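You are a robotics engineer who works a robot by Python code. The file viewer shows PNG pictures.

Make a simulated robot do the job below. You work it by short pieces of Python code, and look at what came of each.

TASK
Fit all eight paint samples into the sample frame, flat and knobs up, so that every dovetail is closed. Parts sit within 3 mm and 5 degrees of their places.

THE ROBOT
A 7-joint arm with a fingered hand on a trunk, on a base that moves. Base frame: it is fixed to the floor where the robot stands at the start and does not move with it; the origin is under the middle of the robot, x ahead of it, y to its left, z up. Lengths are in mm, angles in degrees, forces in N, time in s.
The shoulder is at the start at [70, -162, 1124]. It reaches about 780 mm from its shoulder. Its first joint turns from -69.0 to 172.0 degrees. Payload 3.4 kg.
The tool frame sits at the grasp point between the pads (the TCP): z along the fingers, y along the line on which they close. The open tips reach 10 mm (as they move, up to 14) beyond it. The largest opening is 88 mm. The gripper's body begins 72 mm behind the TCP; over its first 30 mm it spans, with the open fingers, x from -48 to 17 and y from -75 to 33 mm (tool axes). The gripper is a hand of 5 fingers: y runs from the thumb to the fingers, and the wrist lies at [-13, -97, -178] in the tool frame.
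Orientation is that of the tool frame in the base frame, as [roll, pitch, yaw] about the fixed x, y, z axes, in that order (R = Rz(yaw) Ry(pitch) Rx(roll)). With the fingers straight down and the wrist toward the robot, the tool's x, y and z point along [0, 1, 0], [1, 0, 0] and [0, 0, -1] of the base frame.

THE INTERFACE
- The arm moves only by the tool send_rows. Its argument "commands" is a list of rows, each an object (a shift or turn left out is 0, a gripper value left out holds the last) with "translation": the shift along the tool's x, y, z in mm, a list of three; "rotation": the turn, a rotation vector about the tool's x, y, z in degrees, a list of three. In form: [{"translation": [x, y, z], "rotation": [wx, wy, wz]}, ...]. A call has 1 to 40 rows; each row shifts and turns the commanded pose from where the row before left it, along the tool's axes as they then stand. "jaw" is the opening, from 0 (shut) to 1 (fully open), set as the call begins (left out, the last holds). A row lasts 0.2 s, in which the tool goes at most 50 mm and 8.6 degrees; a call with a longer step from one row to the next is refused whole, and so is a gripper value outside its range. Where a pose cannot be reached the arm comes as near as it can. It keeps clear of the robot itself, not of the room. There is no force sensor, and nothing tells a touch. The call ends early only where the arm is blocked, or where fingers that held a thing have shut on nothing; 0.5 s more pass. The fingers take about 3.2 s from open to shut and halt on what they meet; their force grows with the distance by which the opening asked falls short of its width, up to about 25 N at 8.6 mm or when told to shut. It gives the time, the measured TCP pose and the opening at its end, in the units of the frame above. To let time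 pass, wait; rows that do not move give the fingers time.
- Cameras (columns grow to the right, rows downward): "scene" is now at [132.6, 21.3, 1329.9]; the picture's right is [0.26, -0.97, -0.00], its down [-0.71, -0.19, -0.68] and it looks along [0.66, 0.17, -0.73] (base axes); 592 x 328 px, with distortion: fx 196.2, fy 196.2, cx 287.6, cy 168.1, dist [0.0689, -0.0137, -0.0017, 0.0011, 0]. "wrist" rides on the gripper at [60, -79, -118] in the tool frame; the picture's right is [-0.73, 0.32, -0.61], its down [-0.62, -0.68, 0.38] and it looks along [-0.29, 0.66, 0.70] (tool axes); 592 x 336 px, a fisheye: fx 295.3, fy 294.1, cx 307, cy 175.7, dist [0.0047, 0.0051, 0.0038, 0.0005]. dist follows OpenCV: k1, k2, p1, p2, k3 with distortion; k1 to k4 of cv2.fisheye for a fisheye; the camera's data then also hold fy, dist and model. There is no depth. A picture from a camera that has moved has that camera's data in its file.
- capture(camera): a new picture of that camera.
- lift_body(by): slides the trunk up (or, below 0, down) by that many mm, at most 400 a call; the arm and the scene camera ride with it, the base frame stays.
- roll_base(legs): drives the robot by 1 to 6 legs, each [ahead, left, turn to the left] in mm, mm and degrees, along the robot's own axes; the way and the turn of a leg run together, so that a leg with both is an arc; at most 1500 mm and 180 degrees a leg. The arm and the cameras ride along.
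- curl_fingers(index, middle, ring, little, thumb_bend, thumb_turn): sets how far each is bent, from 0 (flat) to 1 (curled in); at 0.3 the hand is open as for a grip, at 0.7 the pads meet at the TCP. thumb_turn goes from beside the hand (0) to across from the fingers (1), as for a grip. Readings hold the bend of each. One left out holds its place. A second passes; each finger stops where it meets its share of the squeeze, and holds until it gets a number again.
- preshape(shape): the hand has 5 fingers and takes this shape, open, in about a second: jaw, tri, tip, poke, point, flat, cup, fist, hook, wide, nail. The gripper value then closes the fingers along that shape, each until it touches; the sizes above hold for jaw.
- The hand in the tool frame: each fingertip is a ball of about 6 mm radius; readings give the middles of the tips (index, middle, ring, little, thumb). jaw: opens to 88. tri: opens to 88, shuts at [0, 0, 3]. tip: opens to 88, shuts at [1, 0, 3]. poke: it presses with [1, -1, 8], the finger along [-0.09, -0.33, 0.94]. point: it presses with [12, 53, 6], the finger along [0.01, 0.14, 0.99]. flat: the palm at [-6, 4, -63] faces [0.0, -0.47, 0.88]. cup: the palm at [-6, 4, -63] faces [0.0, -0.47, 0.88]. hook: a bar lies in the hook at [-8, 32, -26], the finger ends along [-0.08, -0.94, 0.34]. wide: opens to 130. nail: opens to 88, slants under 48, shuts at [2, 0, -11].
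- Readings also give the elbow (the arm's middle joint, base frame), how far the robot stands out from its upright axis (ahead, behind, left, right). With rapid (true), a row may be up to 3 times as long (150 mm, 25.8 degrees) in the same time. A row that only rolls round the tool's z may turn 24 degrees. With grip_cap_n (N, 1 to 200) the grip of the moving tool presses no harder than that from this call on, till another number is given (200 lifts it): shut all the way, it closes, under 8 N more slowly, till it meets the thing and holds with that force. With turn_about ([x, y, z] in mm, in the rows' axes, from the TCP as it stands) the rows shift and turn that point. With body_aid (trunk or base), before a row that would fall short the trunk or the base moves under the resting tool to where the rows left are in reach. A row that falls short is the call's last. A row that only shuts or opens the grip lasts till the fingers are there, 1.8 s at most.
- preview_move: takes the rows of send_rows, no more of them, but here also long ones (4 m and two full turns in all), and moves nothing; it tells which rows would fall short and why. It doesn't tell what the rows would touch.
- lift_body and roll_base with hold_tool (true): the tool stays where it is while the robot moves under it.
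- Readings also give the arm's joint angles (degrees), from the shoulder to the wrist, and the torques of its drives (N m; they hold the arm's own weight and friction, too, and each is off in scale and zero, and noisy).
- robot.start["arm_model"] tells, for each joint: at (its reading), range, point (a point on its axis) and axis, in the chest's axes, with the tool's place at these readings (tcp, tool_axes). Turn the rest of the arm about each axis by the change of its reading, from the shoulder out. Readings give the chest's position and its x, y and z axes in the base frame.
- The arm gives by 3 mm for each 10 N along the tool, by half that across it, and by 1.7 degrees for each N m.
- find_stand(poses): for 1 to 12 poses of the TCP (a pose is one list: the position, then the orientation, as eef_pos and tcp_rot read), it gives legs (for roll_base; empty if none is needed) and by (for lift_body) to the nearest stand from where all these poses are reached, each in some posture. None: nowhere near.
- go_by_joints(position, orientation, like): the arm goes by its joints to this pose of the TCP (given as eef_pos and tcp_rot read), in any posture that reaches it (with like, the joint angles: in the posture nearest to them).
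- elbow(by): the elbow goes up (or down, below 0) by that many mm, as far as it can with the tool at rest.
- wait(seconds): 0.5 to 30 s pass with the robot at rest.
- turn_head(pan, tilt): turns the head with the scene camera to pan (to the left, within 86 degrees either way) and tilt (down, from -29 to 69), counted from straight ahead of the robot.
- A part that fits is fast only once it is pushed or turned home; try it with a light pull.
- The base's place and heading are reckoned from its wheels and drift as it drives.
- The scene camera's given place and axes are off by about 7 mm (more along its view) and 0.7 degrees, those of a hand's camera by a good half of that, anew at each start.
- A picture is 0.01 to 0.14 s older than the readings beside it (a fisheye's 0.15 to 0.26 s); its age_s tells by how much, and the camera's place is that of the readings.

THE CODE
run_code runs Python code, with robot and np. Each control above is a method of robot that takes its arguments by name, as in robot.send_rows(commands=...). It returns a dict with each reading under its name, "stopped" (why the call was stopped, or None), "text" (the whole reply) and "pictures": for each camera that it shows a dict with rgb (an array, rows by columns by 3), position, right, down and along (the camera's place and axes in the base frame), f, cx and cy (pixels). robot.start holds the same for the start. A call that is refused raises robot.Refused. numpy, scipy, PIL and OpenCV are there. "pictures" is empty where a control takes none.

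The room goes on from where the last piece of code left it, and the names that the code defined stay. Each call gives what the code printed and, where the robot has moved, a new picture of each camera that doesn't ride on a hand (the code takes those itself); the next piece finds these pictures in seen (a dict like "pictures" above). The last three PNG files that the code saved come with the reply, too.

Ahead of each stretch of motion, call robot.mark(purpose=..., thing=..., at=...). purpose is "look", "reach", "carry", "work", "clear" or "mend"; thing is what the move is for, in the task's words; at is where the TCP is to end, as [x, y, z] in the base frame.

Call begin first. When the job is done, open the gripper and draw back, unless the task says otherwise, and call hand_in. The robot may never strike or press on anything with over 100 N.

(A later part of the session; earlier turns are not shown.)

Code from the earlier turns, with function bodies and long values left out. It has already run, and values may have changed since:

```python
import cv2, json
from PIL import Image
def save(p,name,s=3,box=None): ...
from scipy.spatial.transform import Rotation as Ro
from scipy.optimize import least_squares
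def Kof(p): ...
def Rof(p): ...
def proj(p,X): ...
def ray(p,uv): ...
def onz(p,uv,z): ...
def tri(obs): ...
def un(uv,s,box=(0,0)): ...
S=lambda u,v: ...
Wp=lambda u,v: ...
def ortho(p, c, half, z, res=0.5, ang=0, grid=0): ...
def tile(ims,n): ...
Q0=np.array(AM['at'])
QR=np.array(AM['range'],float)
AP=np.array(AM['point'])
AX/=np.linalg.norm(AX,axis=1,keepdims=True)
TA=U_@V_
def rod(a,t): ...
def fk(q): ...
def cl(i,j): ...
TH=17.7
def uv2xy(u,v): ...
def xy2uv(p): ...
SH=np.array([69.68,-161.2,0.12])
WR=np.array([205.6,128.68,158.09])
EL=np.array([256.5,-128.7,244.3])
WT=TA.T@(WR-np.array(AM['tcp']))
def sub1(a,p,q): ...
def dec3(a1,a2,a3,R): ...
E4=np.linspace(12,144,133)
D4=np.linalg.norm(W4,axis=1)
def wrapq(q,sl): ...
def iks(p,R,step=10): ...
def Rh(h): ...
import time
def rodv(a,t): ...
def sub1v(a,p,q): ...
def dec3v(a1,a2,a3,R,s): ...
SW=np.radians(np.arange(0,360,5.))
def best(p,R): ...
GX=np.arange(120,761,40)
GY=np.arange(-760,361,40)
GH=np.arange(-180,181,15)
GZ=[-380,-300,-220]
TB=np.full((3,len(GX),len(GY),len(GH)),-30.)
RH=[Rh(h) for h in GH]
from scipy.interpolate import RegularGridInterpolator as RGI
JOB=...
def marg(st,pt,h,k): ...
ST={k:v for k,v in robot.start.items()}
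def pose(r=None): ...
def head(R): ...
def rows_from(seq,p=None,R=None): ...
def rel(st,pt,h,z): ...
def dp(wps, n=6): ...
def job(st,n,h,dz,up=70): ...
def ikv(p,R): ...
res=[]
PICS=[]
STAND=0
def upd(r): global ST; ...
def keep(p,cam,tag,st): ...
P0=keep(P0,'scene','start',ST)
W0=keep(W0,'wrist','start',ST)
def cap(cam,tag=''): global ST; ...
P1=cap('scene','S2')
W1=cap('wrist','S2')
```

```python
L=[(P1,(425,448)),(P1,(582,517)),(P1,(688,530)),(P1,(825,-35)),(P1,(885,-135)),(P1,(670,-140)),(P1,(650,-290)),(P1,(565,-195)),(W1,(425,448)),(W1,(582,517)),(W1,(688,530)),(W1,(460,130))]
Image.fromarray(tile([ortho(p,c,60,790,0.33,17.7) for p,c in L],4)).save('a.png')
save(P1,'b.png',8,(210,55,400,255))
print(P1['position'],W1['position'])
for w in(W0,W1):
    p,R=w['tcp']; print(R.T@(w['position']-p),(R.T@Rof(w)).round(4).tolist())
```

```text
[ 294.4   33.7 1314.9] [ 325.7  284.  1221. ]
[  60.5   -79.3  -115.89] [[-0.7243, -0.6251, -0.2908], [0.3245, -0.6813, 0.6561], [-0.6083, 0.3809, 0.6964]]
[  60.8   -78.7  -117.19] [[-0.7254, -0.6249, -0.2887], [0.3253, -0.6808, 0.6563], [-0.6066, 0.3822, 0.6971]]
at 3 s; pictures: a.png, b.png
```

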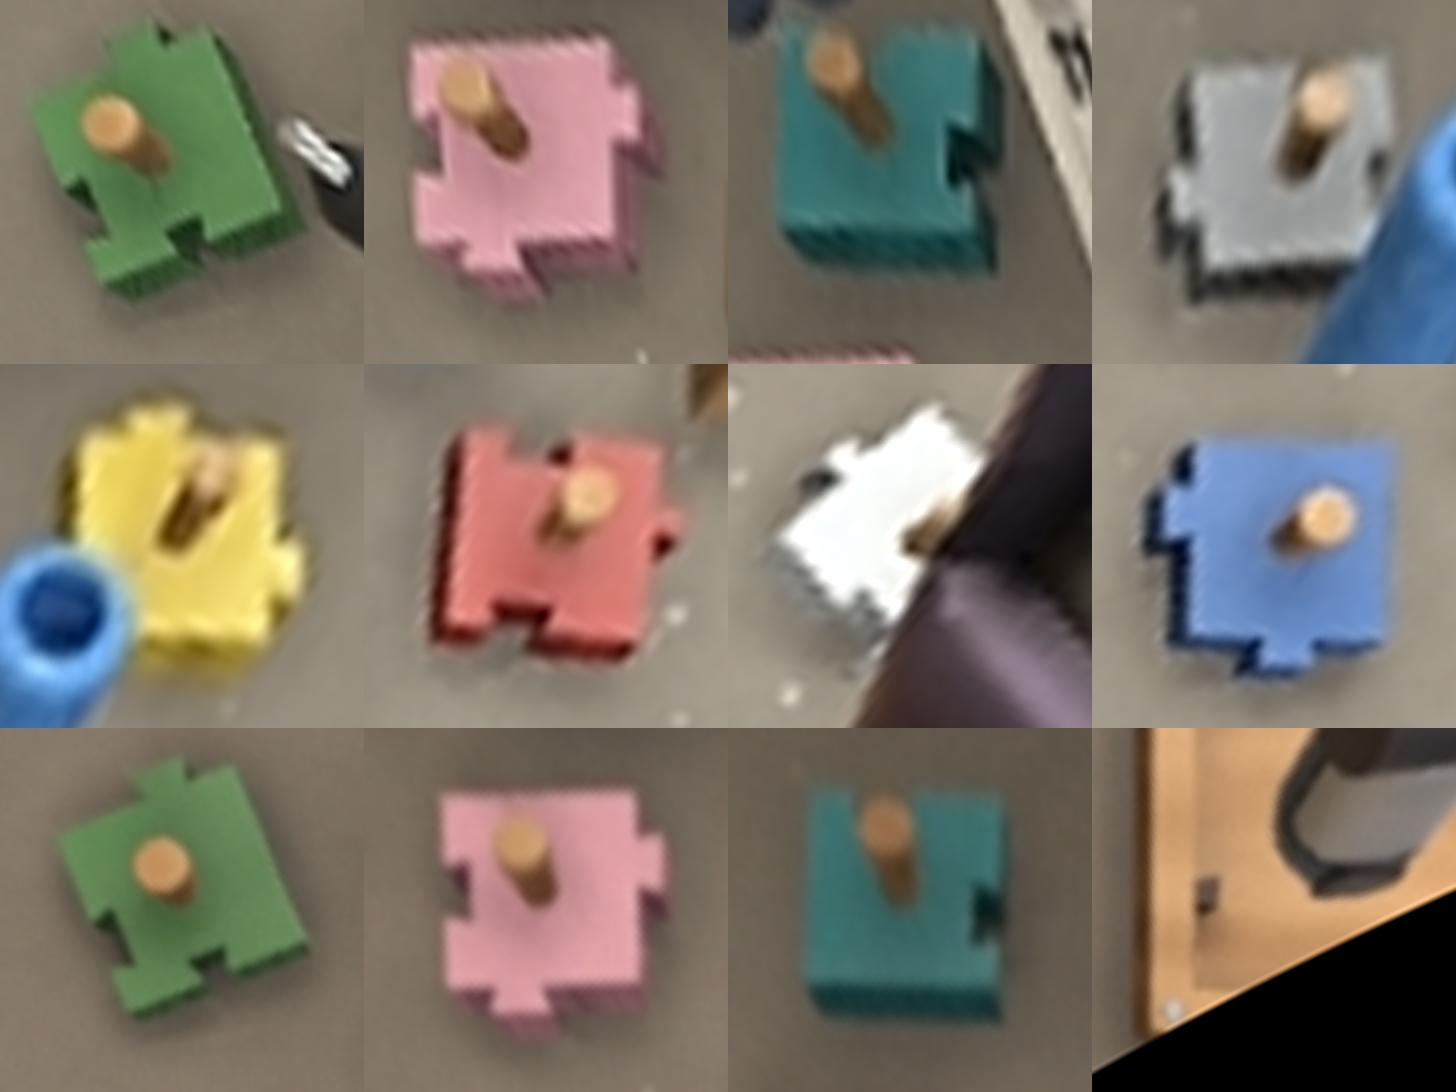

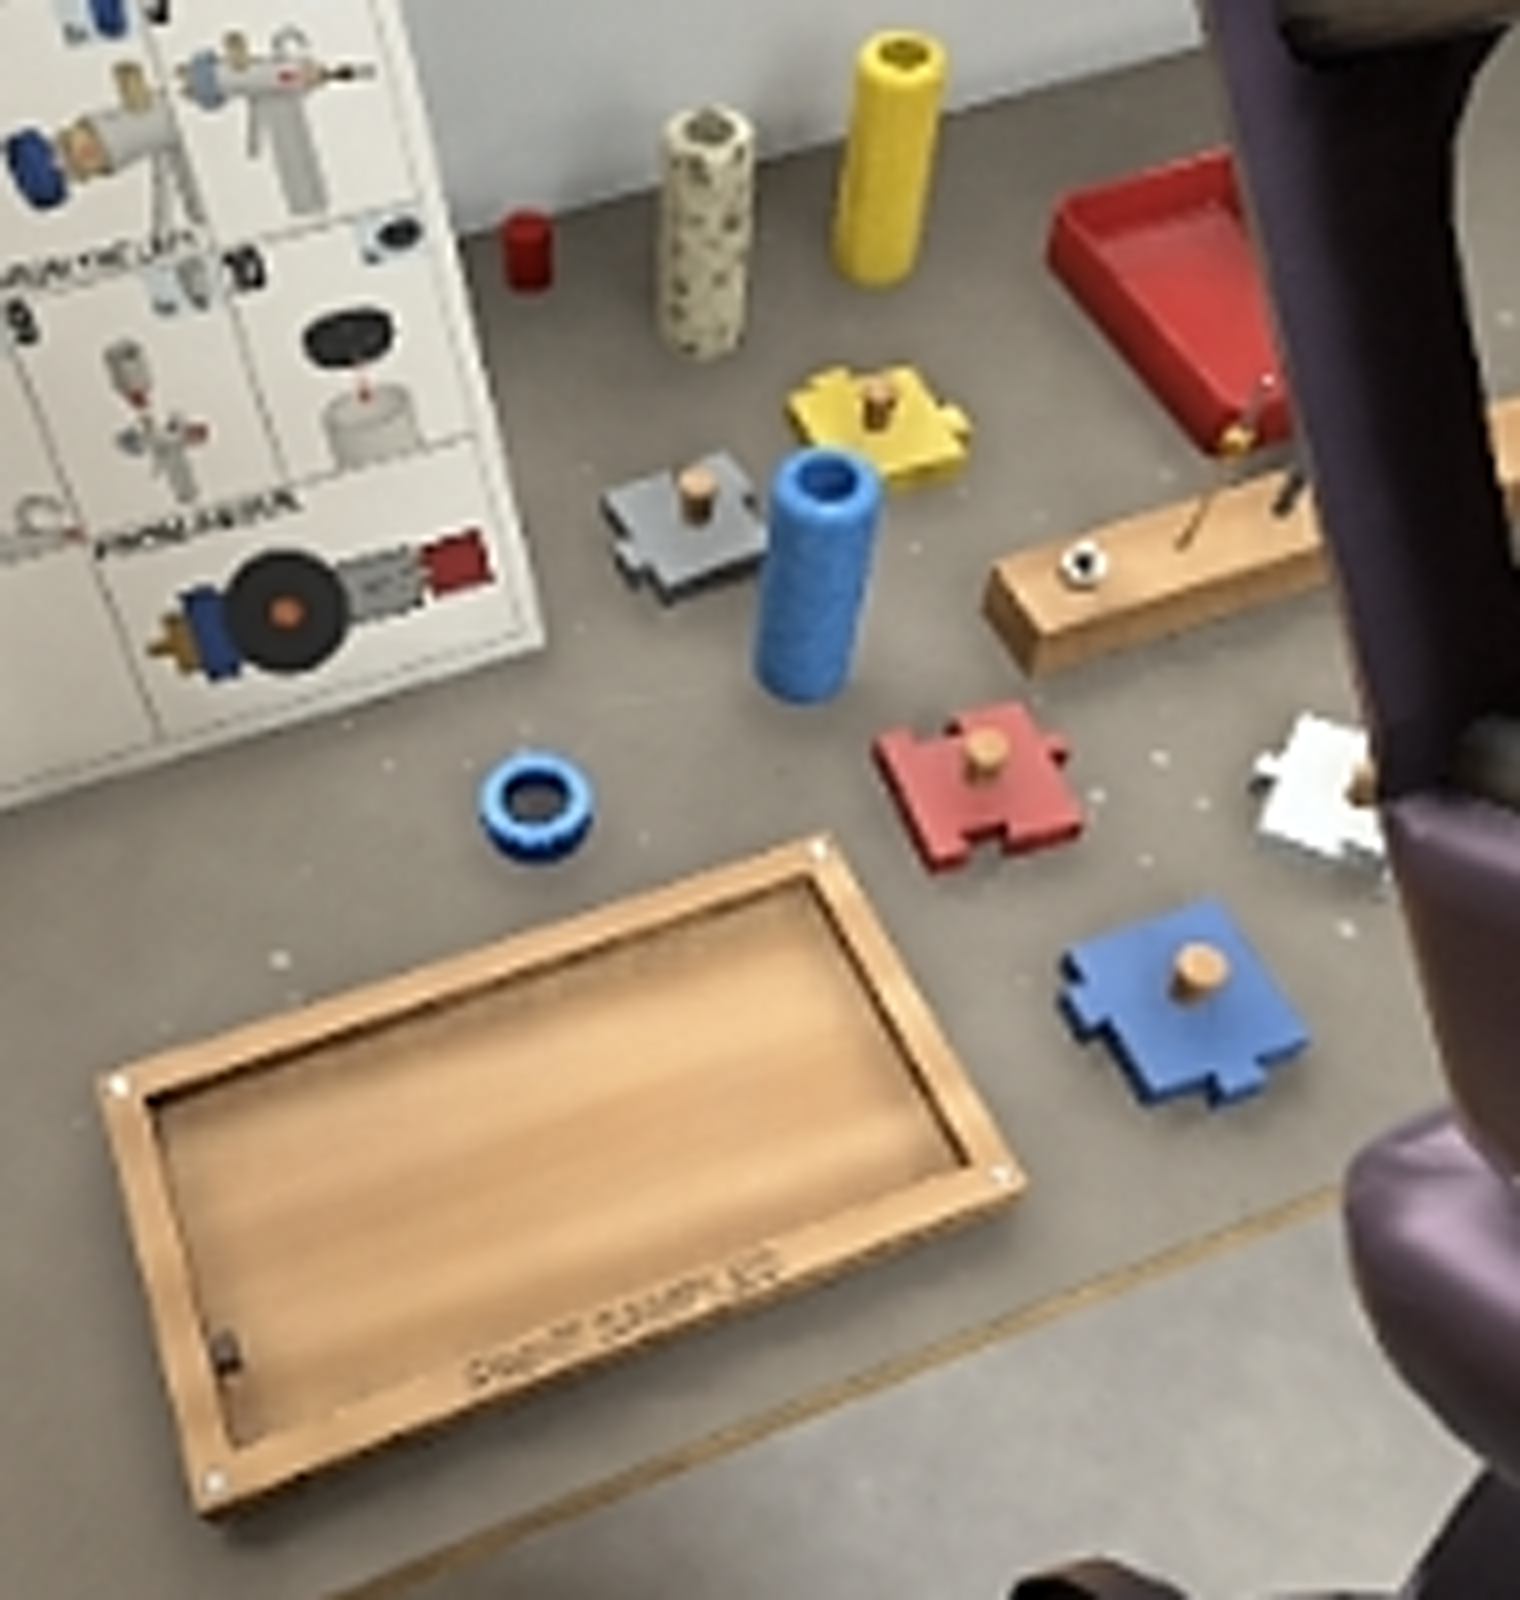

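```python
def W(u,v,z): return np.r_[uv2xy(u,v),z]
def RT(h): return Rh(h+TH)
def chest(): return np.array(ST['chest position']),np.array(ST['chest axes']).T
def tochest(p,R,dzb=0): c,A=chest(); return A.T@(p-c-[0,0,dzb]),A.T@R
def eul(R): return [float(x) for x in Ro.from_matrix(R).as_euler('xyz',degrees=True)]
m,q1,el=best(*tochest(W(358,479,960),RT(30),150)); print(m,q1,el)
print(best(*tochest(W(358,479,805),RT(30),150)))
qa=np.array(ST['joint angles']); c,A=chest()
for t in np.linspace(0,1,11):
    p,R,pts,_=fk(qa+(q1-qa)*t); p=A@p+c+[0,0,150]; w=A@pts[5]+c+[0,0,150]; print(round(t,1),xy2uv(p),p[2].round(),xy2uv(w),w[2].round())
```

```text
16.85134370300841 [-47.97  56.76  35.25 127.15  73.7  -54.29 -19.04] [ -43.13 -424.07 -117.16]
(np.float64(40.939464000119415), array([  41.55,   80.16, -104.79,  103.06,  -51.89,   -8.43,  117.36]), array([ 110.93, -463.17,  -51.81]))
0.0 [-111.37  474.86] 1254.0 [-98.43 378.12] 1432.0
0.1 [-149.35  374.01] 1260.0 [-69.26 408.15] 1443.0
0.2 [-154.16  330.49] 1348.0 [-25.16 457.16] 1440.0
0.3 [-117.67  379.31] 1448.0 [ 31.46 512.11] 1412.0
0.4 [-44.61 495.86] 1490.0 [ 96.88 555.73] 1357.0
0.5 [ 50.59 621.55] 1446.0 [166.51 574.13] 1287.0
0.6 [149.96 702.79] 1335.0 [235.36 562.35] 1216.0
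0.7 [237.72 715.69] 1199.0 [298.55 525.77] 1161.0
0.8 [303.55 666.98] 1078.0 [351.85 477.36] 1132.0
0.9 [343.24 579.95] 996.0 [392.04 432.13] 1126.0
1.0 [357.94 479.08] 960.0 [417.28 401.43] 1138.0
at 3 s; pictures: none, as the robot has not moved
```

```python
st=(31,173,0.2)
def show(v,o,k=3):
    print('margin',v)
    if o is not None: print(o[::k].round(0))
hov=lambda w,up:(w[0]+[0,0,up],w[1])
jb=job(st,'blue',30,-470,50); jw=job(st,'whiteB',-90,-470,50)
show(*dp([hov(jb[0],140)]+jb+[jb[2],jw[1]]+jw),4)
m,q,el=ikv(*tochest(W(358,479,950),RT(30),150))
print(np.c_[m,q,el][m>0].round(0))
```

```text
margin 9.42953677290991
[[ -43.   52.   32.  125.   71.  -58.  -23.  -47. -408. -145.]
 [ -31.   46.    8.  103.   68.  -41.  -39.  -30. -384. -190.]
 [ -18.   54.   -8.  114.   70.  -51.  -41.   25. -409. -179.]
 [  22.   49.  -50.  108.   76.  -58.  -52.  156. -388. -191.]
 [  53.   27.  -84.   87.   94.  -62.  -73.  295. -290. -167.]
 [  47.   37.  -79.   96.   86.  -56.  -59.  259. -334. -172.]
 [  54.   53.  -95.  110.   66.  -30.  -16.  227. -401. -116.]
 [  54.   64. -103.  118.   20.  -30.   49.  187. -434.  -87.]
 [  67.   68. -123.  121.   -2.  -46.   97.  183. -443.  -56.]
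 [  65.   71. -120.  121.    5.  -62.  117.  168. -449.  -54.]
 [  79.   68. -134.  114.   22.  -69.  139.  189. -444.  -33.]
 [  79.   68. -130.  100.   44.  -71.  148.  192. -443.  -32.]
 [  78.   70. -131.  109.   32.  -71.  144.  183. -447.  -34.]
 [  61.   74. -115.  120.   10.  -67.  125.  150. -455.  -52.]
 [  62.   74. -120.  124.   -4.  -53.  108.  150. -455.  -51.]
 [  62.   72. -119.  124.   -5.  -36.   83.  162. -451.  -57.]
 [  58.   66. -110.  121.   28.  -23.   30.  185. -437.  -78.]
 [  57.   54. -103.  114.   75.  -31.  -33.  231. -402. -107.]
 [  63.   36. -105.  104.   96.  -45.  -66.  297. -333. -119.]]
[[   6.  160.   68.  141.  126.  -56.  -11.  136.  117. -451.   98.]
 [   2.  168.   71.  137.  126.  -37.   -7.  115.   99. -456.   87.]
 [   1.  -65.   68.   39.  126.   74.  -38.  -13.  -23. -451.  -55.]
 [   7.  -59.   65.   36.  126.   74.  -42.  -15.  -31. -444.  -74.]
 [  12.  -54.   61.   34.  126.   73.  -47.  -17.  -37. -436.  -93.]
 [  17.  -49.   58.   33.  126.   73.  -51.  -19.  -41. -427. -112.]
 [  18.  -45.   54.   33.  126.   72.  -56.  -21.  -44. -417. -131.]
 [  18.  -41.   51.   33.  126.   72.  -60.  -23.  -46. -406. -149.]
 [  16.  -38.   48.   33.  126.   71.  -65.  -24.  -45. -394. -167.]
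 [  12.  -35.   44.   34.  126.   70.  -69.  -26.  -44. -382. -184.]
 [   8.  -32.   41.   34.  126.   69.  -73.  -28.  -40. -369. -201.]
 [   3.  -29.   37.   35.  126.   68.  -78.  -30.  -35. -355. -217.]
 [   1.  124.   37.  145.  126.  -73.  -51.  171.  276. -355.  124.]
 [   1.  127.   41.  146.  126.  -74.  -46.  169.  260. -369.  127.]
 [   1.  130.   44.  146.  126.  -74.  -42.  167.  243. -382.  129.]
 [   0.  133.   48.  147.  126.  -74.  -37.  165.  226. -394.  130.]
 [   0.  144.   58.  147.  126.  -72.  -24.  157.  172. -427.  121.]
 [   1.  149.   61.  146.  126.  -69.  -19.  153.  153. -436.  114.]
 [   3.  154.   65.  144.  126.  -65.  -15.  146.  135. -444.  107.]]
at 3 s; pictures: none, as the robot has not moved
```

```python
for dz in(-530,-570,-600):
  for hb in(-30,0,30):
    jb=job(st,'blue',hb,dz,50); print(dz,hb,dp([hov(jb[0],140)]+jb)[0])
  jb=job(st,'blue',0,dz,50); jw=job(st,'whiteB',-90,dz,50); jr=job(st,'red',0,dz,50)
  print(dp(jw)[0],dp(jr)[0])
  if dz==-570: show(*dp([hov(jb[0],140)]+jb+[jb[2],jw[1]]+jw+[jw[2],jr[1]]+jr),4)
m,q,el=ikv(*tochest(W(358,479,950),RT(0),250))
print(np.c_[m,q,el][m>0].round(0))
```

```text
-530 -30 11.974931152541165
-530 0 17.32639727720657
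-530 30 26.554246606121694
16.093374778416283 43.19996010622088
-570 -30 17.865933075511272
-570 0 24.352252647096915
-570 30 23.395728637204478
19.308991299755863 47.88571623084382
margin 18.781631090594193
[[ -36.   37.   15.  120.   33.  -49.    9.  -63. -351. -204.]
 [ -24.   26.    6.   87.   37.  -30.  -13.  -31. -297. -259.]
 [ -22.   27.   -0.  102.   42.  -44.  -27.  -21. -303. -259.]
 [  -2.   33.  -30.   97.   50.  -48.  -39.   75. -322. -264.]
 [  25.   22.  -57.   79.   66.  -55.  -60.  199. -265. -261.]
 [  15.   26.  -46.   87.   56.  -52.  -47.  150. -289. -270.]
 [  -4.   27.  -24.   98.   36.  -48.  -23.   61. -294. -279.]
 [ -15.   18.   -5.  102.   17.  -48.   -1.    6. -256. -287.]
 [ -15.    4.   14.  101.   -1.  -52.   14.    5. -186. -301.]
 [  -6.    1.   25.   95.  -19.  -59.   39.   49. -170. -308.]
 [  14.   -3.   48.   79.  -41.  -61.   53.  151. -154. -298.]
 [   3.   -3.   39.   88.  -28.  -59.   42.   99. -153. -308.]
 [ -11.    0.   27.   99.   -6.  -53.   19.   22. -169. -305.]
 [ -21.   17.    8.  103.   14.  -46.    7.  -24. -252. -280.]
 [ -20.   31.   -8.  103.   35.  -42.  -15.   -6. -317. -256.]
 [  -6.   40.  -29.  100.   55.  -43.  -40.   55. -354. -241.]
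 [  17.   41.  -58.   93.   72.  -47.  -61.  147. -354. -229.]
 [  36.   30.  -80.   83.   84.  -56.  -82.  234. -301. -221.]
 [  45.   21.  -92.   76.   92.  -60.  -93.  276. -257. -210.]
 [  32.   36.  -73.   85.   84.  -50.  -76.  208. -334. -216.]
 [  22.   47.  -63.   89.   79.  -35.  -54.  158. -379. -201.]
 [   0.   42.  -28.   90.   57.  -37.  -30.   82. -364. -233.]
 [  -6.   29.   -4.   88.   34.  -43.   -8.   54. -311. -270.]
 [  -6.   32.   -7.   88.   35.  -41.   -5.   54. -325. -261.]
 [  -1.   46.  -30.   91.   61.  -34.  -31.   77. -380. -218.]
 [  17.   52.  -60.   92.   82.  -34.  -59.  135. -396. -191.]
 [  32.   42.  -86.   78.  100.  -34.  -87.  198. -357. -202.]]
-600 -30 21.80016581709454
-600 0 29.889754134070124
-600 30 -99.0
22.40951213931879 39.97937172391076
[[  16.   68.   84. -131.  121.  -16.  -37.  107.  105. -467.  -24.]
 [  23.   24.   85.  -84.  121.  -12.  -36.  100.   87. -468.  -34.]
 [  23.  -14.   84.  -43.  121.   -8.  -35.   92.   69. -467.  -45.]
 [  23.  -30.   80.  -24.  121.   -3.  -34.   84.   52. -465.  -57.]
 [  23.  -37.   76.  -15.  121.    2.  -34.   75.   35. -461.  -69.]
 [  23.  -40.   73.   -9.  121.    7.  -35.   67.   20. -455.  -82.]
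 [  23.  -41.   69.   -5.  121.   11.  -35.   59.    5. -448.  -95.]
 [  23.  -42.   65.   -1.  121.   16.  -36.   52.   -8. -440. -109.]
 [  23.  -42.   61.    2.  121.   19.  -38.   44.  -20. -430. -122.]
 [  23.  -41.   57.    5.  121.   23.  -40.   37.  -31. -420. -137.]
 [  23.  -40.   53.    7.  121.   26.  -41.   31.  -41. -408. -151.]
 [  23.  -40.   49.    9.  121.   28.  -44.   25.  -48. -395. -165.]
 [  23.  -39.   45.   11.  121.   31.  -46.   19.  -55. -380. -179.]
 [  23.  -37.   41.   14.  121.   32.  -48.   14.  -60. -366. -192.]
 [  23.  -36.   37.   16.  121.   34.  -51.    9.  -63. -350. -206.]
 [  23.  -35.   33.   18.  121.   35.  -53.    4.  -65. -334. -218.]
 [  23.  -33.   29.   20.  121.   36.  -56.   -1.  -65. -317. -231.]
 [  22.  -31.   26.   22.  121.   36.  -59.   -5.  -63. -300. -242.]
 [  20.  -30.   22.   25.  121.   36.  -61.  -10.  -60. -282. -253.]
 [  17.  -28.   18.   27.  121.   36.  -64.  -14.  -55. -265. -263.]
 [  14.  -26.   15.   30.  121.   36.  -67.  -18.  -48. -247. -272.]
 [  11.  -24.   11.   32.  121.   36.  -70.  -22.  -41. -230. -281.]
 [   9.  -22.    8.   35.  121.   35.  -72.  -26.  -31. -212. -288.]
 [   6.  -19.    5.   37.  121.   34.  -75.  -30.  -20. -196. -294.]
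 [   4.  -17.    2.   40.  121.   33.  -77.  -34.   -8. -180. -299.]
 [   1.  -14.   -1.   43.  121.   32.  -80.  -38.    5. -164. -302.]]
at 3 s; pictures: none, as the robot has not moved
```

```python
tgt=W(358,479,940); Rt=RT(10)
m,q,el=ikv(*tochest(tgt,Rt,230)); ok=np.where(m>10)[0]; i=ok[np.abs(q[ok,1]-55).argmin()]; q1=q[i]; print(m[i],q1)
qa=np.array(ST['joint angles']); c,A=chest()
zs=[]
for t in np.linspace(0,1,11):
    p,R,pts,_=fk(qa+(q1-qa)*t); p=A@p+c+[0,0,230]; zs.append(p[2]); print(round(t,1),xy2uv(p),p[2].round())
assert min(zs)>930
robot.mark(purpose='reach',thing='blue paint sample',at=[float(x) for x in W(358,479,805)])
upd(robot.lift_body(by=230))
try:
    upd(robot.go_by_joints(position=[float(x) for x in tgt],orientation=eul(Rt),like=[float(x) for x in q1]))
    upd(robot.preshape(shape='tri')); print(ST['text'])
    time.sleep(0.4)
    P2=cap('scene','over blue'); W2=cap('wrist','over blue')
    save(P2,'a.png',3); save(W2,'b.png',3)
except robot.Refused as e: print('refused',e)
```

```text
22.949930210703315 [-43.05  56.76   9.61 119.67  38.06 -36.61  16.96]
0.0 [-111.37  474.86] 1334.0
0.1 [-148.8   399.43] 1329.0
0.2 [-164.67  365.52] 1387.0
0.3 [-150.67  401.16] 1458.0
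0.4 [-105.38  494.4 ] 1491.0
0.5 [-34.04 604.72] 1457.0
0.6 [ 53.52 686.78] 1359.0
0.7 [145.78 711.29] 1227.0
0.8 [232.1  673.36] 1097.0
0.9 [304.43 588.02] 997.0
1.0 [357.93 479.06] 940.0
t 6.7 stop None pos [419.8, 250.0, 1333.6] rot [-180.0, -0.1, 107.7] gap 87.8 q [142.7, -3.4, -92.6, 114.9, -77.2, 80.3, -63.1] chest [173.6, 23.9, 1354.1] base [174.6, 23.4, 17.9]
t 12.7 stop None pos [565.5, -194.8, 940.5] rot [180.0, -0.3, 117.5] gap 87.9 q [-42.7, 56.1, 10.0, 120.1, 38.2, -37.6, 16.4] chest [174.2, 21.2, 1353.3] base [174.6, 23.4, 17.9]
t 13.6 stop None pos [565.5, -194.8, 940.6] rot [180.0, -0.3, 117.5] gap 86.1 q [-42.7, 56.1, 10.0, 120.1, 38.3, -37.6, 16.4] chest [174.2, 21.2, 1353.3] base [174.6, 23.4, 17.9]
t: 13.6
eef_pos: [565.5, -194.8, 940.6]
tcp_rot: [180.0, -0.3, 117.5]
finger_gap: 86.1
shape: tri
bend: [0.31, 0.3, 0.92, 0.92, 0.3, 0.97]
fingertips: [[6.6, 48.5, 1.7], [-7.0, 51.0, 3.1], [-21.5, -5.8, -42.0], [-30.9, -6.8, -47.2], [0.0, -50.1, 1.3]]
joint angles: [-42.7, 56.1, 10.0, 120.1, 38.3, -37.6, 16.4]
joint torques: [0.9, 7.29, 4.48, 2.49, 0.01, 0.31, -0.07]
elbow: [277.1, -384.5, 1212.5]
trunk travel left (down, up): [-840.0, 100.0]
robot x, y, heading: [174.6, 23.4, 17.9]
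stands out: [372.0, 261.0, 261.0, 497.0]
chest position: [174.2, 21.2, 1353.3]
chest axes: [[0.9527, 0.3039, 0.0005], [-0.3039, 0.9527, 0.0022], [0.0002, -0.0023, 1.0]]
head pan, tilt: [-22.0, 58.0]
at 14 s; pictures: scene, a.png, b.png
```

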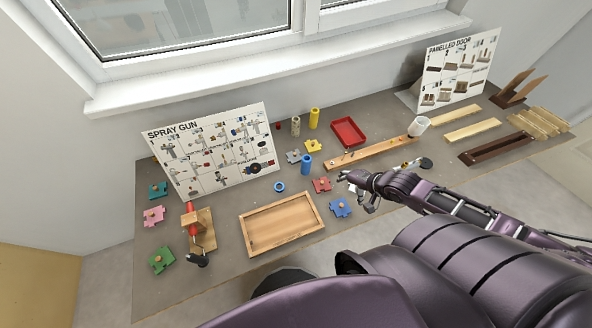

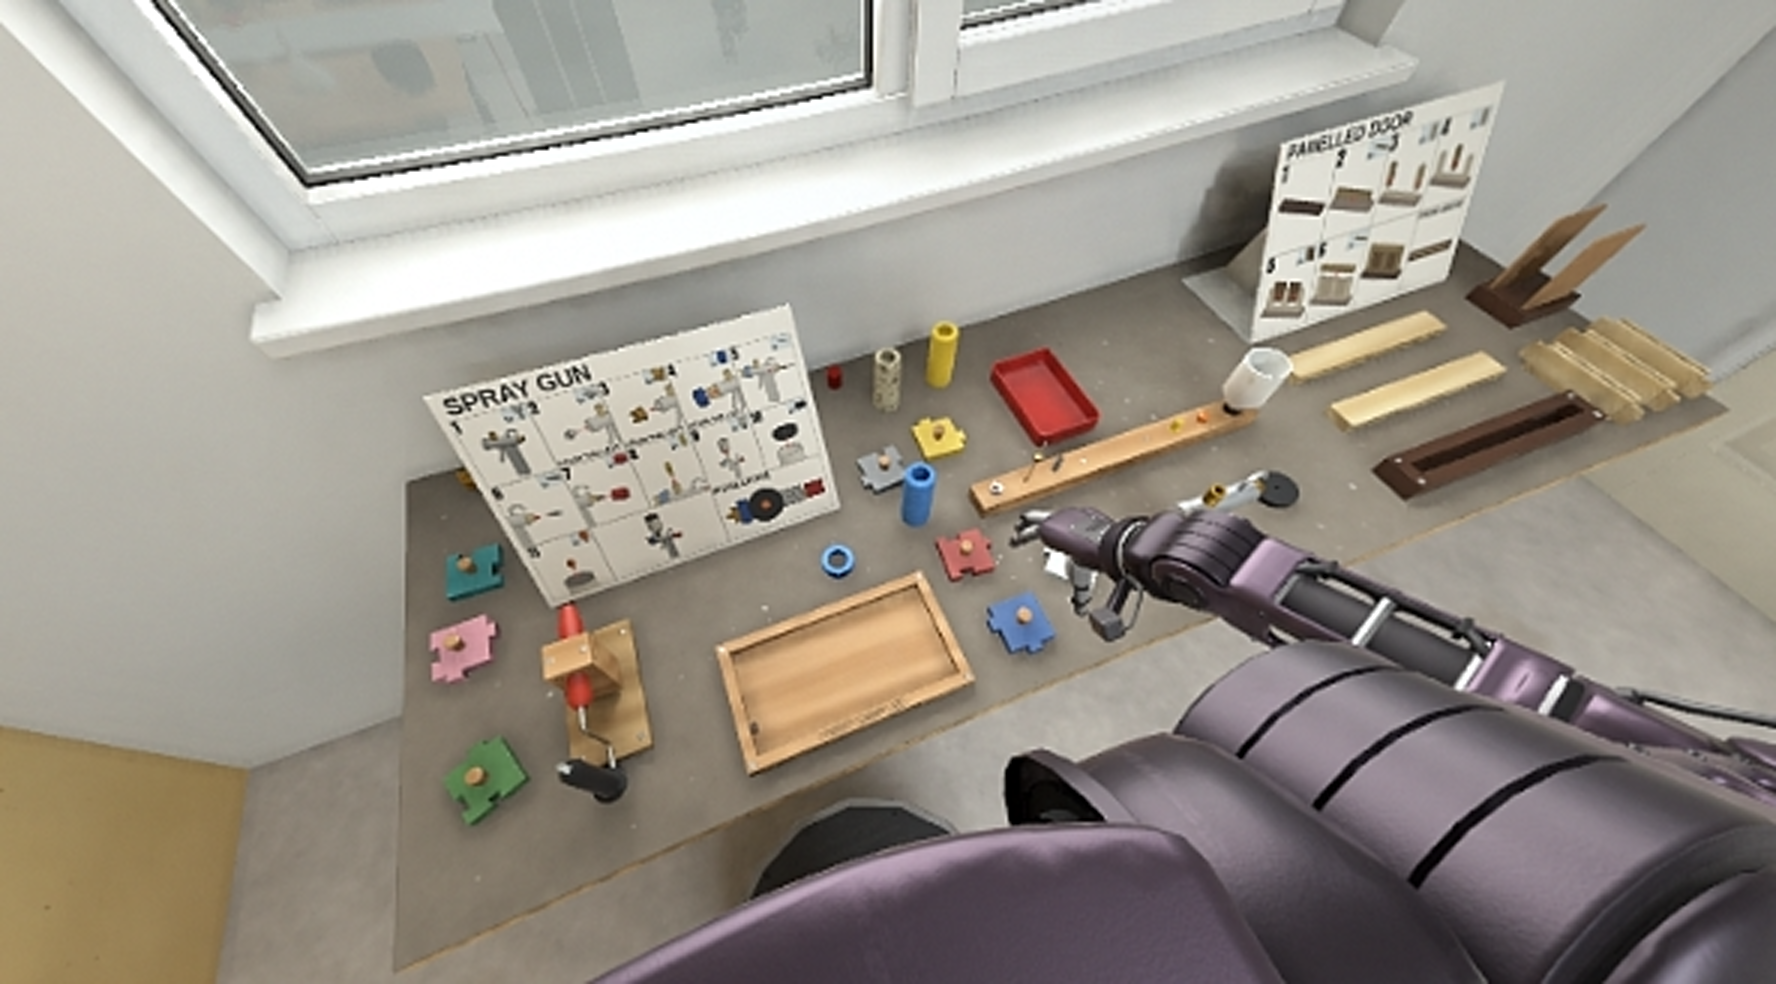

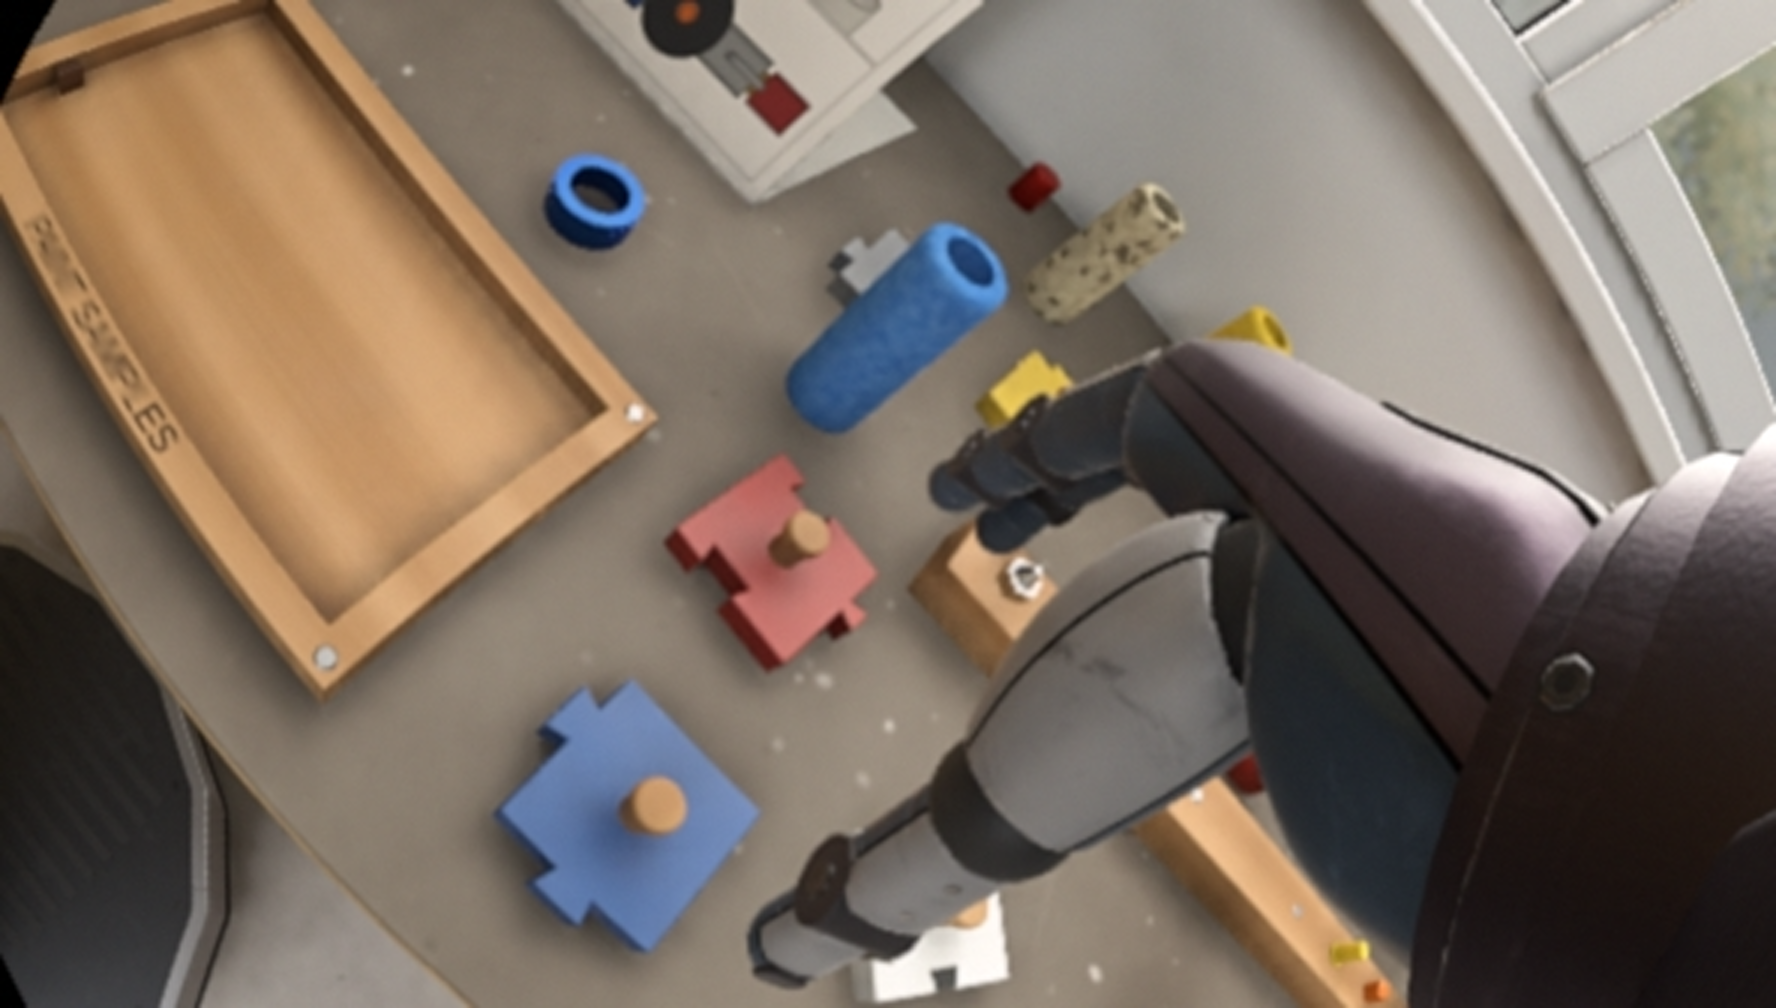

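```python
from scipy import ndimage as ndi
P0['stand']=W0['stand']=-1
def blob(p,uv,r=2.5,sg=1.0):
    if 'bl' not in p: p['bl']={}
    if sg not in p['bl']:
        g=p['rgb'][...,2].astype(float)*.7+p['rgb'][...,1]*.3; p['bl'][sg]=ndi.gaussian_filter(g,sg)-ndi.gaussian_filter(g,sg*1.8)
    d=np.arange(-r,r+.01,.1); U,V=np.meshgrid(uv[0]+d,uv[1]+d); val=ndi.map_coordinates(p['bl'][sg],[V,U],order=3)
    i=np.unravel_index(val.argmax(),val.shape); edge=min(i)==0 or max(i)==len(d)-1
    return np.array([U[i],V[i]]),(0 if edge else val[i])
OB={ 
'fFL':{0:(811,531),1:(674,433),2:(675,573),3:(767,764),4:(721,650)},
'fNL':{0:(809,642),1:(610,649),2:(710,721),3:(648,997),4:(753,765)},
'fFR':{0:(1046,523),1:(1014,597),2:(937,484),3:(1089,971),4:(919,577),5:(634,411)},
'fNR':{0:(1085,632),2:(1006,605),4:(968,677),5:(325,657)},
'sNR':{0:(707,584),1:(462,442),2:(559,684),3:(532,737)},
'sFR':{0:(721,492),1:(546,273),3:(664,547),4:(622,631)},
'sNL':{1:(352,392),3:(423,652)},
'bL':{1:(482,183),3:(599,472)},'bR':{1:(540,212),3:(659,523)},
'tA':{0:(866,514),1:(765,441),2:(735,525),3:(864,773),4:(765,608),5:(407,70)},
'tB':{0:(670,664),1:(354,569),2:(539,804),3:(390,848)},
'tC':{0:(512,659),1:(112,424),2:(306,880),3:(160,616),4:(478,877)},
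'tD':{0:(1150,534),2:(1041,464),5:(823,680)},
'tE':{0:(1176,528),2:(1065,449),5:(888,725)},
'tF':{0:(1190,546),2:(1081,466),5:(863,779)},
'tG':{1:(574,417),2:(619,608),3:(661,721)},
'tH':{1:(379,264),3:(484,496)},'tI':{1:(332,188),3:(450,390)},
'tJ':{0:(1318,536),5:(1094,973)},'tK':{2:(1060,488),5:(778,744)},'tL':{2:(776,452),5:(600,118)},'tM':{2:(626,741),3:(530,893),1:(487,583)},
}
PO=[]
for n,o in OB.items():
    for i,uv in o.items():
        b,s=blob(PICS[i],un(uv,3),2,2.0 if (i==5 and n[0]=='f') else 1.0)
        if s>1: PO.append((n,i,b))
        else: print('weak',n,i,s)
PAR={'mw':np.zeros(6),'ms':np.zeros(6),'tz':np.array([778.]),'fz':np.array([796.]),'st-1':np.zeros(3)}
PRI={'mw':(np.zeros(6),np.r_[[3.]*3,[.3]*3]),'ms':(np.zeros(6),np.r_[5,5,9,[.6]*3]),'st-1':(np.zeros(3),np.array([4,4,.5]))}
def cam(p,P=None):
    P=P or PAR; m=P['mw' if p['cam']=='wrist' else 'ms']+P.get('j%d'%p['id'],0)
    if 'R0' not in p: p['R0']=Rof(p)
    R=p['R0']; c=p['position']+R@m[:3]; R=R@Ro.from_rotvec(m[3:],degrees=True).as_matrix()
    s=P.get('st%d'%p['stand'])
    if s is not None:
        b=np.r_[p['st']['robot x, y, heading'][:2],0]; Z=rod([0,0,1],np.radians(s[2])); c=Z@(c-b)+b+[s[0],s[1],0]; R=Z@R
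    q=dict(p); q.update(position=c,right=R[:,0],down=R[:,1],along=R[:,2]); return q
def solve(fun,keys,loss='soft_l1',fs=1.5,verbose=False):
    sz=[len(PAR[k]) for k in keys]; ix=np.cumsum([0]+sz)
    def unp(x): P=dict(PAR); P.update({k:x[ix[i]:ix[i+1]] for i,k in enumerate(keys)}); return P
    def f(x):
        P=unp(x); r=fun(P); r=np.sign(r)*np.sqrt(2*fs*fs*(np.sqrt(1+(r/fs)**2)-1)) if loss=='soft_l1' else np.sign(r)*fs*np.sqrt(np.log1p((r/fs)**2))
        return np.concatenate([r]+[(P[k]-PRI[k][0])/PRI[k][1] for k in keys if k in PRI])
    x0=np.concatenate([PAR[k] for k in keys]).astype(float)
    def jac(x):
        f0=f(x); J=np.empty((len(f0),len(x)))
        for i in range(len(x)): y=x.copy(); y[i]+=1e-4; J[:,i]=(f(y)-f0)/1e-4
        return J
    s=least_squares(f,x0,jac=jac,x_scale='jac',max_nfev=25,ftol=1e-5)
    PAR.update(unp(s.x)); sd=np.sqrt(np.diag(np.linalg.pinv(s.jac.T@s.jac)))
    return {k:sd[ix[i]:ix[i+1]] for i,k in enumerate(keys)},s.cost
for n in OB:
    X,_=tri([(PICS[i],b) for m,i,b in PO if m==n]); PAR['p'+n]=X[:2] if n[0] in 'tf' else X
def pt(n,P): x=P['p'+n]; return np.r_[x,P['tz' if n[0]=='t' else 'fz']] if len(x)==2 else x
def res_pts(P,C=None):
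    out=[]
    for i in sorted({i for _,i,_ in PO}):
        L=[(n,b) for n,j,b in PO if j==i]; c=C[i] if C else cam(PICS[i],P)
        out.append(((proj(c,[pt(n,P) for n,_ in L])-[b for _,b in L])/0.25).ravel())
    return np.concatenate(out)
for i in range(6): PAR['j%d'%i]=np.zeros(6); PRI['j%d'%i]=(np.zeros(6),np.r_[[.4]*3,[.08]*3])
sd,c=solve(res_pts,list(PAR))
for k in PAR:
    if k[0]!='p' or k[1]!='t': print(k,PAR[k],sd[k])
print(c,np.std(res_pts(PAR))*.25)
for a,b in[('FL','FR'),('NL','NR'),('FL','NL'),('FR','NR'),('FL','NR'),('FR','NL')]: print(a,b,np.linalg.norm(PAR['pf'+a]-PAR['pf'+b]))
print({n:xy2uv(PAR['pf'+n]) for n in('FL','FR','NL','NR')})
```

```text
weak sNR 2 0
mw [-0.5   1.26 -2.42  0.21  0.14  0.06] [2.34 1.76 2.27 0.12 0.15 0.14]
ms [ 1.97 -0.23 12.05 -0.23  0.03  0.04] [2.01 2.51 2.64 0.17 0.13 0.13]
tz [767.36] [2.89]
fz [788.33] [2.87]
st-1 [-1.76  1.61 -0.34] [0.86 1.   0.09]
pfFL [558.33 194.25] [1.78 1.73]
pfNL [417.94 150.9 ] [1.76 1.75]
pfFR [640.56 -72.17] [1.75 1.74]
pfNR [ 499.95 -115.74] [1.75 1.74]
psNR [464.85 285.87 776.24] [1.93 1.8  3.54]
psFR [597.62 327.02 779.48] [2.16 1.84 3.41]
psNL [443.18 352.65 778.68] [2.01 1.9  3.64]
pbL [530.2  362.2  879.61] [2.23 1.88 3.48]
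pbR [539.89 327.3  881.05] [2.24 1.8  3.45]
j0 [ 0.06 -0.06 -0.05  0.01  0.03  0.02] [0.39 0.39 0.38 0.07 0.07 0.07]
j1 [-0.14  0.03  0.03 -0.   -0.03 -0.01] [0.39 0.39 0.38 0.07 0.07 0.07]
j2 [-0.01  0.12  0.04 -0.05  0.01 -0.02] [0.39 0.38 0.37 0.06 0.06 0.06]
j3 [ 0.06 -0.01 -0.02 -0.01  0.02  0.04] [0.39 0.39 0.38 0.07 0.07 0.06]
j4 [-0.04 -0.06  0.04  0.04 -0.03 -0.01] [0.39 0.39 0.39 0.06 0.06 0.07]
j5 [ 0.07  0.   -0.06  0.03  0.02 -0.03] [0.39 0.4  0.39 0.07 0.08 0.07]
18.63309397356895 0.12464334663939014
FL FR 278.82529970042344
NL NR 278.96699852012614
FL NL 146.93021892817265
FR NR 147.20801742069528
FL NR 315.4439103996131
FR NL 315.1505447773129
{'FL': array([-15.31, 590.96]), 'FR': array([263.51, 588.3 ]), 'NL': array([-16.69, 444.03]), 'NR': array([262.27, 441.09])}
at 14 s; pictures: none, as the robot has not moved
```

```python
c=cam(W2)
a=ortho(c,W(365,485,0),50,779.5,0.125,TH,10); b=ortho(c,W(343,605,0),50,779.5,0.125,TH,10)
Image.fromarray(np.hstack([a,b])).save('a.png')
Image.fromarray(ortho(c,W(123.4,516.1,0),(160,100),787,0.2,TH-0.58,20)).save('b.png')
def draw(p,Xs,s=3,box=None,circ=(),c=None):
    c=c or cam(p); im=p['rgb']; box=box or (0,0,im.shape[1],im.shape[0])
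    im=cv2.resize(im[box[1]:box[3],box[0]:box[2]],None,fx=s,fy=s,interpolation=cv2.INTER_CUBIC)
    f=lambda X:(proj(c,X)-box[:2]+.5)*s-.5
    for X,col in Xs:
        for u in f(X): cv2.circle(im,tuple(int(round(x)) for x in u),1,col,-1)
    for X,r in circ:
        d=X-c['position']; d/=np.linalg.norm(d); e1=np.cross(d,[0,0,1.]); e1/=np.linalg.norm(e1); e2=np.cross(d,e1); t=np.linspace(0,6.3,30)[:,None]
        for u in f(X+r*(np.cos(t)*e1+np.sin(t)*e2)): cv2.circle(im,tuple(int(round(x)) for x in u),1,(255,0,0),-1)
    return im
p,R=W2['tcp']; print(R.T@(W2['position']-p))
Image.fromarray(draw(W2,[],6,(160,140,400,336),[(p+R@t,6) for t in np.array(ST['fingertips'])[[0,1,4]]])).save('c.png')
for n,o in dict(blue={0:(1172,586),2:(1079,528),4:(1025,614),5:(658,804)},red={0:(1112,505),2:(999,446),4:(966,546),5:(806,533)},green={1:(222,266),2:(309,736),3:(304,478),4:(474,774)}).items():
    X,e=tri([(cam(PICS[i]),un(uv,3)) for i,uv in o.items()]); print(n,xy2uv(X),X[2],np.array(e).round(1).tolist())
X,e=tri([(cam(P0),un((1497,468),3)),(cam(P2),un((1218,489),3))]); print('inlet',xy2uv(X),X[2],e)
X,e=tri([(cam(P0),un((1074,408),3)),(cam(P2),un((921,472),3)),(cam(W2),un((968,262),3))]); print('blue sleeve',xy2uv(X),X[2],e)
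X,e=tri([(cam(W0),un((417,318),3)),(cam(W1),un((478,697),3)),(cam(P1),un((396,709),3))]); print('roller top',xy2uv(X),X[2],e)
```

```text
[  60.25  -80.56 -116.89]
blue [364.26 482.66] 800.4713400254212 [[0.2, 0.3], [0.2, -0.3], [-0.3, 0.2], [0.5, -0.4]]
red [341.41 600.71] 799.8472963425136 [[-0.2, 0.1], [0.1, -0.2], [0.1, 0.1], [0.2, -0.1]]
green [-302.    552.05] 800.1342652169091 [[-0.0, 0.2], [0.1, -0.5], [0.4, -0.6], [0.0, 0.6]]
inlet [595.15 499.88] 940.9562577665806 [array([-0.18, -0.02]), array([0.11, 0.01])]
blue sleeve [306.03 693.75] 874.636146905404 [array([ 0.34, -0.23]), array([-0.51,  0.39]), array([0.9 , 0.67])]
roller top [-167.05  484.35] 926.9938323836743 [array([-0.16,  0.87]), array([ 0.75, -0.47]), array([-0.53,  0.11])]
at 14 s; pictures: a.png, b.png, c.png
```

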